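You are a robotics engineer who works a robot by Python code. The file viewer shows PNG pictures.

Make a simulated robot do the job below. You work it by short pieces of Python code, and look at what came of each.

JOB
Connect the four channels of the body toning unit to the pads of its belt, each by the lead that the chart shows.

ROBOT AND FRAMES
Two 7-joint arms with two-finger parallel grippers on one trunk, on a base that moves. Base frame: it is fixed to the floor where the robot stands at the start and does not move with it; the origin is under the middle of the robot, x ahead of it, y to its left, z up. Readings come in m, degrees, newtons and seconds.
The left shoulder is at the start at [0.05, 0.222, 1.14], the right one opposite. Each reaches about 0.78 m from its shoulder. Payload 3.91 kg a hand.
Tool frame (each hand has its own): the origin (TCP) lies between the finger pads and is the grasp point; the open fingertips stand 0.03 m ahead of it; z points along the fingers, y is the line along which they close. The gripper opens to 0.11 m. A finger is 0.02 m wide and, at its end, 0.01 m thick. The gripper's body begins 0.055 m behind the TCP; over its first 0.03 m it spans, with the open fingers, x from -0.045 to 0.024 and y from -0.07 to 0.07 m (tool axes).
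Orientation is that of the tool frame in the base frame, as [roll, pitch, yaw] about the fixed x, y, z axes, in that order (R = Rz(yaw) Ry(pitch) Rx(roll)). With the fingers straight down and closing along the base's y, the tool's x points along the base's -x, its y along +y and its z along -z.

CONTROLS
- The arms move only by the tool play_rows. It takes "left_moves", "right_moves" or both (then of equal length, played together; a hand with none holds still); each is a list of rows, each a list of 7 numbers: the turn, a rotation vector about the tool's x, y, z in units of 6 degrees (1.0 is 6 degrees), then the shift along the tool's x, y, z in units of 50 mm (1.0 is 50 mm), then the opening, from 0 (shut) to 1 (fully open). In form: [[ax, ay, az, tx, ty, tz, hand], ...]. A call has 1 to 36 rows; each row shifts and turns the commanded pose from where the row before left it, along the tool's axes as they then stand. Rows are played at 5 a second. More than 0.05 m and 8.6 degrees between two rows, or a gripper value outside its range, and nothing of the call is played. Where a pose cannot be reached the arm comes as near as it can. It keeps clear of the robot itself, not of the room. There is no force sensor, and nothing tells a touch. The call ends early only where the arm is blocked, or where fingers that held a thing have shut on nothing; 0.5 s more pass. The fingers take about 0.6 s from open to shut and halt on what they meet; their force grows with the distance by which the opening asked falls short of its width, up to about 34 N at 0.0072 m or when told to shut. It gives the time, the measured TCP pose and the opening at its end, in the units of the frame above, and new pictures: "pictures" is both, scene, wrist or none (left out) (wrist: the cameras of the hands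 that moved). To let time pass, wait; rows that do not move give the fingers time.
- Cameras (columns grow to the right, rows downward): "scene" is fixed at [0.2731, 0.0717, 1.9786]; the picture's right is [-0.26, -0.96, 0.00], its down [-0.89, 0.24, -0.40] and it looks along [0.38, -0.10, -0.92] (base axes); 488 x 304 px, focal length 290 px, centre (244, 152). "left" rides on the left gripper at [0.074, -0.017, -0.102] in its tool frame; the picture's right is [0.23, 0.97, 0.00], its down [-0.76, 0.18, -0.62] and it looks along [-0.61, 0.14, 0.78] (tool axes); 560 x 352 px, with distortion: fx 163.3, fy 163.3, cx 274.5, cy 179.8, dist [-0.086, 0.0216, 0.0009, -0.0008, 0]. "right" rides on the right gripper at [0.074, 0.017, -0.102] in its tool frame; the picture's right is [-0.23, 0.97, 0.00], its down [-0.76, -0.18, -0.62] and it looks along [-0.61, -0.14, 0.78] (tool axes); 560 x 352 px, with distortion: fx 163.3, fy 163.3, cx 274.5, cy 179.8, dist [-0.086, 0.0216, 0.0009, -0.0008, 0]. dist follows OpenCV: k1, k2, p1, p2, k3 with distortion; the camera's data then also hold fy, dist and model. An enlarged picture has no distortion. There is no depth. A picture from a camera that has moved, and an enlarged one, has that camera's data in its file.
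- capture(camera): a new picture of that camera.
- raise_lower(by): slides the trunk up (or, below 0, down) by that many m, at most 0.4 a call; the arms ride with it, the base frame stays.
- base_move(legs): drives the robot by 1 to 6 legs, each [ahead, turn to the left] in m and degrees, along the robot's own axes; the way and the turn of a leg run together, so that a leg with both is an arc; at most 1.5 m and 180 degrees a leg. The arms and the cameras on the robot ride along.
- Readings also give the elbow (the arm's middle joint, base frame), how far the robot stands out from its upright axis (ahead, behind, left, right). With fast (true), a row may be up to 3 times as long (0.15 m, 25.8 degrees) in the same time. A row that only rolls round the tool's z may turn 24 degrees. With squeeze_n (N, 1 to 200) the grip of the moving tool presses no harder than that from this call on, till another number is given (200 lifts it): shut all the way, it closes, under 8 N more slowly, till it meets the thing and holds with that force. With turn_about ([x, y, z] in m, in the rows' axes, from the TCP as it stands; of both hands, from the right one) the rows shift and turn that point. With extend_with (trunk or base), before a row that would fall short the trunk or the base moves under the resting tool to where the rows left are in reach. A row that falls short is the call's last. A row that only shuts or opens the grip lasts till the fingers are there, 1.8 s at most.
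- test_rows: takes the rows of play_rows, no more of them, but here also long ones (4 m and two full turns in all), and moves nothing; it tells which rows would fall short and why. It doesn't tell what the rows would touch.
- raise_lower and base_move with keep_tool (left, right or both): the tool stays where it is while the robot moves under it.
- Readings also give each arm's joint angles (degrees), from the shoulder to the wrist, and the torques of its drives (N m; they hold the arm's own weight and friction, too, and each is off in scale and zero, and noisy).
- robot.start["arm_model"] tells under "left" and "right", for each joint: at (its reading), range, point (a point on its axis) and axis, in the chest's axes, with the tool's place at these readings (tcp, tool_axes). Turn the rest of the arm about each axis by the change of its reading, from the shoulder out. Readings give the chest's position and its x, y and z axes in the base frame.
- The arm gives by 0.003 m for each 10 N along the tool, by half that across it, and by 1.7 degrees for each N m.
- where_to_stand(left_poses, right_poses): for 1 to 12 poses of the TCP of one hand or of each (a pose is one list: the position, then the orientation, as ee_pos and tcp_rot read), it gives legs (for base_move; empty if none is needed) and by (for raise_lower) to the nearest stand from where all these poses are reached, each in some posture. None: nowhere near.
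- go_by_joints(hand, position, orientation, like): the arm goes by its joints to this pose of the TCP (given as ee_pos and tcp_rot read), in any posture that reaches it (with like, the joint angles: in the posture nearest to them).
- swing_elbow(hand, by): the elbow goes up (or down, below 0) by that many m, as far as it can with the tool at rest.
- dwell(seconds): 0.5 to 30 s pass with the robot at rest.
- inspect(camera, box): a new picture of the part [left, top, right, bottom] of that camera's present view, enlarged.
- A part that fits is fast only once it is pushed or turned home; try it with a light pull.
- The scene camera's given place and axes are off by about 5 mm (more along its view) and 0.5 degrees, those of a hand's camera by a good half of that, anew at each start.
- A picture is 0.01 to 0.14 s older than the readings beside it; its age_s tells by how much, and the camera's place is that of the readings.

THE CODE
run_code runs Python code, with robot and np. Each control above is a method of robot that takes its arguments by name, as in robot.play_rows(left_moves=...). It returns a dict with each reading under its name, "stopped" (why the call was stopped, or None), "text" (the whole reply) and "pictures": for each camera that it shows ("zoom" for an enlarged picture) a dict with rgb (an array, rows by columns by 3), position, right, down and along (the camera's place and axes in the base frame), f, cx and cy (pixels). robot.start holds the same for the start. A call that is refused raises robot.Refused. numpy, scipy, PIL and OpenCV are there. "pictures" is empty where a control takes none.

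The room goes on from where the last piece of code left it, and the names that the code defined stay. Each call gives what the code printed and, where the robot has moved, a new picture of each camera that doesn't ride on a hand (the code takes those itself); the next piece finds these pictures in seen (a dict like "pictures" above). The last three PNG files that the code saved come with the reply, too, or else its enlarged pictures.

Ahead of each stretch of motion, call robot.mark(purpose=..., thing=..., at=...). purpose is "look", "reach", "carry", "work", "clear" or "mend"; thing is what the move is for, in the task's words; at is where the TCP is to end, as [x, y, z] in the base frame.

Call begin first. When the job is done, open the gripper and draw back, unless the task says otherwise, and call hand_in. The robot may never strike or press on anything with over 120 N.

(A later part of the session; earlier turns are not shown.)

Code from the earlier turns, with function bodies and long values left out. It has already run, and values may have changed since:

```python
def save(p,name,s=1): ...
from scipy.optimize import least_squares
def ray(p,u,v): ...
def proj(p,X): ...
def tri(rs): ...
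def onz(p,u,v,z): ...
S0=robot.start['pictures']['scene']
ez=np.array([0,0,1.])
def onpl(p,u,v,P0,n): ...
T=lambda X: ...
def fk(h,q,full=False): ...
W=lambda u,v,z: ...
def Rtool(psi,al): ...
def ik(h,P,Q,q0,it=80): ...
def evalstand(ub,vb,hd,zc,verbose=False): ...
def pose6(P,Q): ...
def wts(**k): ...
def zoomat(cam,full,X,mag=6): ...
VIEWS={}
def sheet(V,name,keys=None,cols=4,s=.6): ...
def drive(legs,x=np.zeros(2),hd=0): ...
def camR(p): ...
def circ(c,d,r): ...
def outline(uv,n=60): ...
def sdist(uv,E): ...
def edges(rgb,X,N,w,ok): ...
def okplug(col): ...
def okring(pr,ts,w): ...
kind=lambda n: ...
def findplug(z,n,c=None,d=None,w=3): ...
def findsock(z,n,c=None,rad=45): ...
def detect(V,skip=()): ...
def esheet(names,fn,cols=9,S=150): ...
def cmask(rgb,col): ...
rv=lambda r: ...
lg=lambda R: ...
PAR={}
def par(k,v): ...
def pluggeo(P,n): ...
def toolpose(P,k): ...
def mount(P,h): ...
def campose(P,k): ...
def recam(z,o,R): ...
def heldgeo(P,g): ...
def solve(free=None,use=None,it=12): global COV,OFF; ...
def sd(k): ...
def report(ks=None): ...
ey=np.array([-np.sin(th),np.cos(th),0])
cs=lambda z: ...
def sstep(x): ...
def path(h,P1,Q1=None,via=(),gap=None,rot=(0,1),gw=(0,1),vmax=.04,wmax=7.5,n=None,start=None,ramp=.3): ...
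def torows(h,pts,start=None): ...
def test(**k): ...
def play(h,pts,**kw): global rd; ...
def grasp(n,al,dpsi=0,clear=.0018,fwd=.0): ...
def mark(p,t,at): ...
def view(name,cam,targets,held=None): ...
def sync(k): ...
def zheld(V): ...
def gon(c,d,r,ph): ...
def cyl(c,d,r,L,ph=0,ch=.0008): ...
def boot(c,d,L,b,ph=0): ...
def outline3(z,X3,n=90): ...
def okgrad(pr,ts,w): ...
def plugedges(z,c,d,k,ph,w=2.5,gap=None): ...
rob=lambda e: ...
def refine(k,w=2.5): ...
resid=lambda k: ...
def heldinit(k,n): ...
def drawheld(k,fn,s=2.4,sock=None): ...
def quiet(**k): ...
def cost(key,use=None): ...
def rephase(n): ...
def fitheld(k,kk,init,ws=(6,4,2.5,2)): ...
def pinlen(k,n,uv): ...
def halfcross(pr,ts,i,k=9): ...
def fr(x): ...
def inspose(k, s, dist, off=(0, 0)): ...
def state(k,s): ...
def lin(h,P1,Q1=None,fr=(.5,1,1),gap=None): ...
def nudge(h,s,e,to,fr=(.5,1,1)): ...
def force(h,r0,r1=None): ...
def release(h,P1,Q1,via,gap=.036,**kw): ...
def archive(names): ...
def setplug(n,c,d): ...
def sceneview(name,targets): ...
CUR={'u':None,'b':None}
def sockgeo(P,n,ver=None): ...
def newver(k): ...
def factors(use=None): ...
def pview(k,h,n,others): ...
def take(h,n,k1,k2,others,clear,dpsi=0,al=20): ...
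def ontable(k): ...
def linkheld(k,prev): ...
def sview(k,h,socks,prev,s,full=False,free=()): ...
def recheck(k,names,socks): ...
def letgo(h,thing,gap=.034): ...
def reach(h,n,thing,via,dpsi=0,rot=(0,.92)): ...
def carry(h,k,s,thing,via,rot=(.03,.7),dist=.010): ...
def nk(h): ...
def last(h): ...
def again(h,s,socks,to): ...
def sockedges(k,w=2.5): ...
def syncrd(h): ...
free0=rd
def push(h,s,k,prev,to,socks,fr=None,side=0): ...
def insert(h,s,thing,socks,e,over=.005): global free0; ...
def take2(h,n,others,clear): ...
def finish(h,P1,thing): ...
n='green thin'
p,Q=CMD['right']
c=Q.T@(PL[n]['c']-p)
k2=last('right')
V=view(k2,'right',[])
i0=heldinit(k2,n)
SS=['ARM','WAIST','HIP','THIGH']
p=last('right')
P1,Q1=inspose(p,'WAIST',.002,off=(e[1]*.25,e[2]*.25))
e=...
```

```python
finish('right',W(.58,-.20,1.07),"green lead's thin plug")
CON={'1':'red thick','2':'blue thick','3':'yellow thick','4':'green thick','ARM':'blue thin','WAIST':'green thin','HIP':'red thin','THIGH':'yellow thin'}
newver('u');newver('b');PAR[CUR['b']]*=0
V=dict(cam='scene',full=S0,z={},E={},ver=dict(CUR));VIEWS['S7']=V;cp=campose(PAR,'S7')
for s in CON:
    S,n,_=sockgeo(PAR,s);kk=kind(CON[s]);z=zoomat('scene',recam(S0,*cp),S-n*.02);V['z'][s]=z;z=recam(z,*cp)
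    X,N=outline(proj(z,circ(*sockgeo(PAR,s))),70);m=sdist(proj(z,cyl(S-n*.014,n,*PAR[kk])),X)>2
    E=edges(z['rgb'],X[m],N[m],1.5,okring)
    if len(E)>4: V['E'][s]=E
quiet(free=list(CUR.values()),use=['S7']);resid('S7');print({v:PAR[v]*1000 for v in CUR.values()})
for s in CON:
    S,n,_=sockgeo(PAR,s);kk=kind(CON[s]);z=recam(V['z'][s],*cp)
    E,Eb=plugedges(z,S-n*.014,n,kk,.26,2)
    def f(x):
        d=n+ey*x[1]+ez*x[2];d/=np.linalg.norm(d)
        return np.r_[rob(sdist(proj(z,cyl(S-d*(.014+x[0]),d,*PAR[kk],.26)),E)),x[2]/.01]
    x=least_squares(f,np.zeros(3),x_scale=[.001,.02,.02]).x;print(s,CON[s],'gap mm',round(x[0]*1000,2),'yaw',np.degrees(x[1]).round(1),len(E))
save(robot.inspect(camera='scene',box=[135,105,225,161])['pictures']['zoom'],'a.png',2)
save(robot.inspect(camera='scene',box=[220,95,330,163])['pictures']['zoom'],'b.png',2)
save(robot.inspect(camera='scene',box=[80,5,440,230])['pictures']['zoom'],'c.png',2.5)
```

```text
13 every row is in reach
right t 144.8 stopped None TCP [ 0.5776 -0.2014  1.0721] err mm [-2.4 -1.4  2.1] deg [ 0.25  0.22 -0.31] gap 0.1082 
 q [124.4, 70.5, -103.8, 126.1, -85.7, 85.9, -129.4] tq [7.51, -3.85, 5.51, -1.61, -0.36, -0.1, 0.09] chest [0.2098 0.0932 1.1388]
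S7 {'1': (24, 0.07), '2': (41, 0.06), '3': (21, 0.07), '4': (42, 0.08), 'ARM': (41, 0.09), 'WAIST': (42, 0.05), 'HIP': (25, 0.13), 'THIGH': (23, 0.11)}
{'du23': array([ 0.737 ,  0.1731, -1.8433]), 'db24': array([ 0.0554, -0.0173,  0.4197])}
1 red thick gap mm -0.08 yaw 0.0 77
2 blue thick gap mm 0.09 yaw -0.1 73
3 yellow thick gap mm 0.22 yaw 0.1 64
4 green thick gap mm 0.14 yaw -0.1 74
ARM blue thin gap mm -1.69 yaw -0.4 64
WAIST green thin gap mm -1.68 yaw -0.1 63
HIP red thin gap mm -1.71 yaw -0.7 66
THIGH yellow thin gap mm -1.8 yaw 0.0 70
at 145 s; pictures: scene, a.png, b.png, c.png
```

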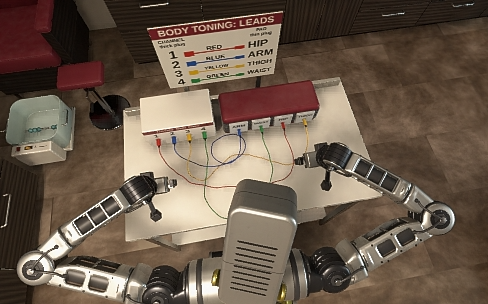

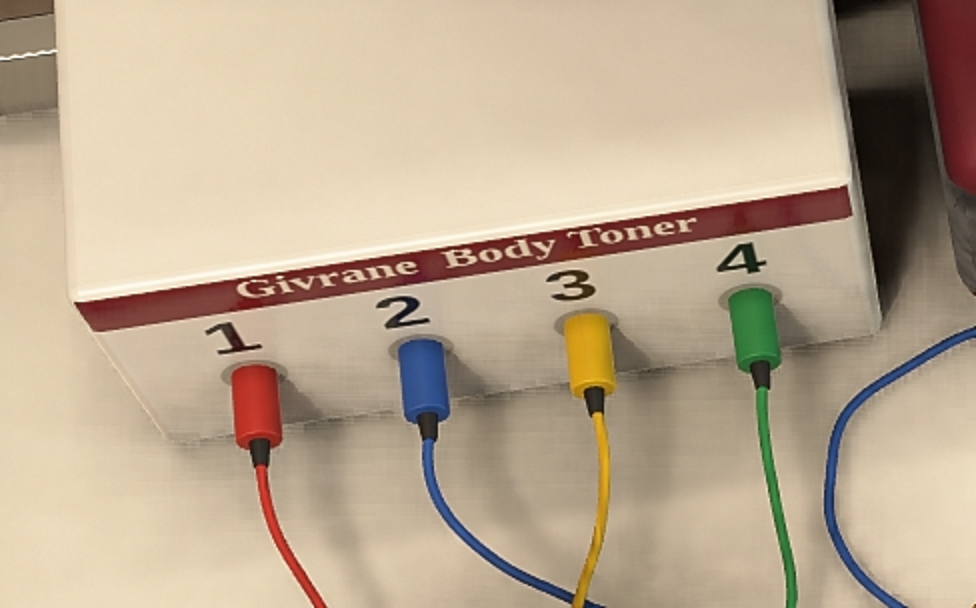

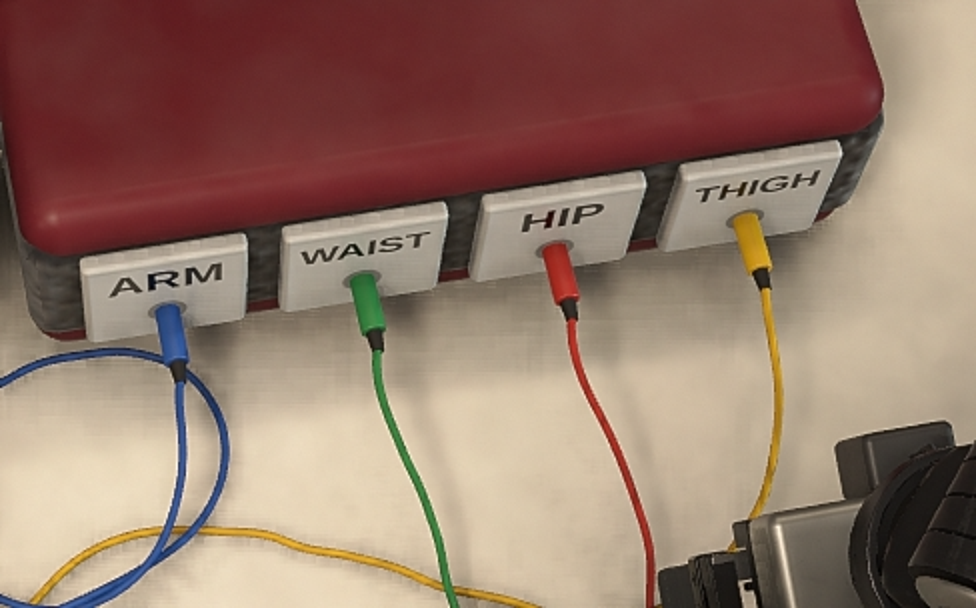

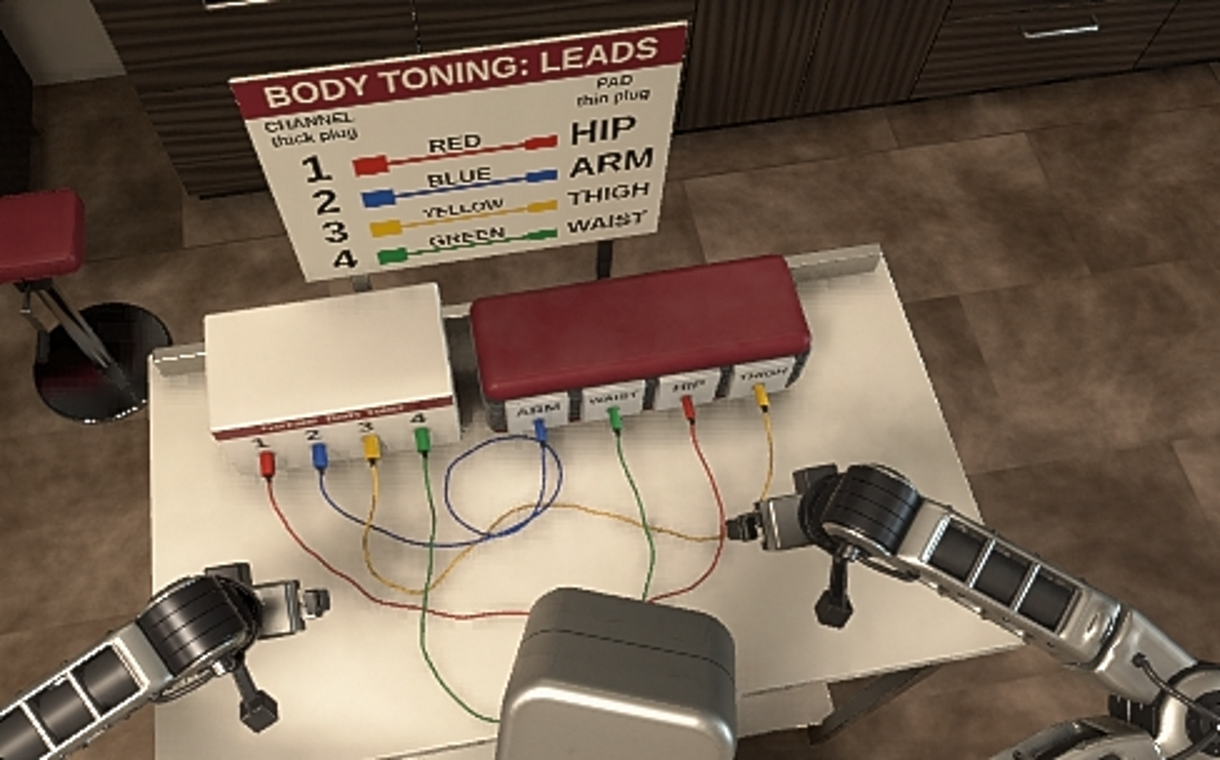

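```python
k=nk('right');V=view(k,'right',['ARM','WAIST','HIP','THIGH']);V['ver']=dict(CUR);V['E']={}
for w in (3,1.5):
    cp=campose(PAR,k)
    for s,z in V['z'].items():
        S,n,_=sockgeo(PAR,s);z=recam(z,*cp);X,N=outline(proj(z,circ(*sockgeo(PAR,s))),70);m=sdist(proj(z,cyl(S-n*.014,n,*PAR['thin'])),X)>4
        E=edges(z['rgb'],X[m],N[m],w,okring)
        if len(E)>15: V['E'][s]=E
    quiet(free=['v'+k],use=[k])
resid(k)
for kk_ in (k,'S7'):
  cp=campose(PAR,kk_)
  for s in ['ARM','WAIST','HIP','THIGH']:
    S,n,_=sockgeo(PAR,s);z=recam(VIEWS[kk_]['z'][s],*cp)
    X,N=outline(proj(z,cyl(S-n*.014,n,*PAR['thin'],.26)),120);m=sdist(proj(z,boot(S-n*.014,n,.028,PAR['bootthin'])),X)>1
    E=edges(z['rgb'],X[m],N[m],3,okplug(CON[s].split()[0]));Eb=plugedges(z,S-n*.014,n,'thin',.26,3)[1]
    if len(E)<20: print(kk_,s,'hidden');continue
    def f(x):
        c=S-n*(.014+x[0])+ey*x[1]
        return rob(np.r_[sdist(proj(z,cyl(c,n,*PAR['thin'],.26)),E),sdist(proj(z,boot(c,n,.028,PAR['bootthin'])),Eb)])
    r=min((least_squares(f,[g,0],x_scale=[.001,.001]) for g in (-.002,0,.002)),key=lambda r:r.cost);print(kk_,s,'gap mm',np.round(r.x*1000,2),len(E),len(Eb))
sheet(V,'r.png',cols=2,s=1)
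```

```text
R37 {'ARM': (46, 0.06), 'HIP': (46, 0.11), 'THIGH': (47, 0.08), 'WAIST': (24, 0.08)}
R37 ARM gap mm [0.13 0.02] 97 30
R37 WAIST hidden
R37 HIP gap mm [0.29 0.11] 93 33
R37 THIGH gap mm [0.51 0.06] 100 34
S7 ARM gap mm [-0.5   0.11] 98 34
S7 WAIST gap mm [-0.26  0.02] 104 32
S7 HIP gap mm [-0.38  0.15] 106 35
S7 THIGH gap mm [-0.03  0.12] 103 30
at 145 s; pictures: r.png
```

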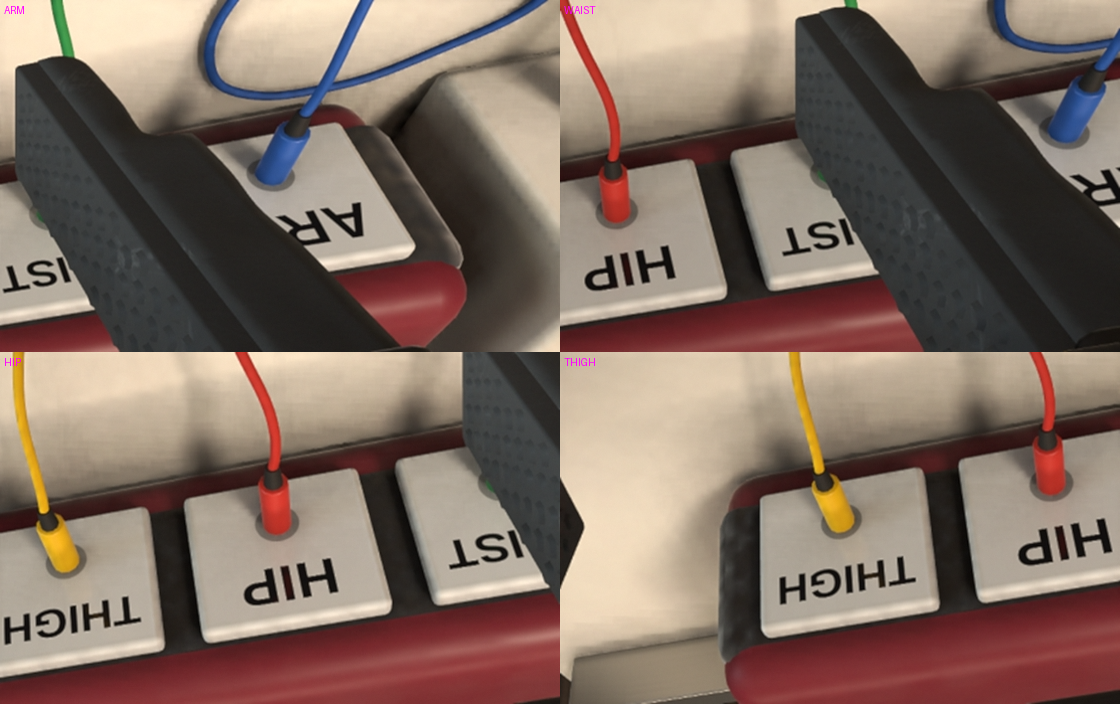

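Request:
hand_in()

```text
Handed in.
```

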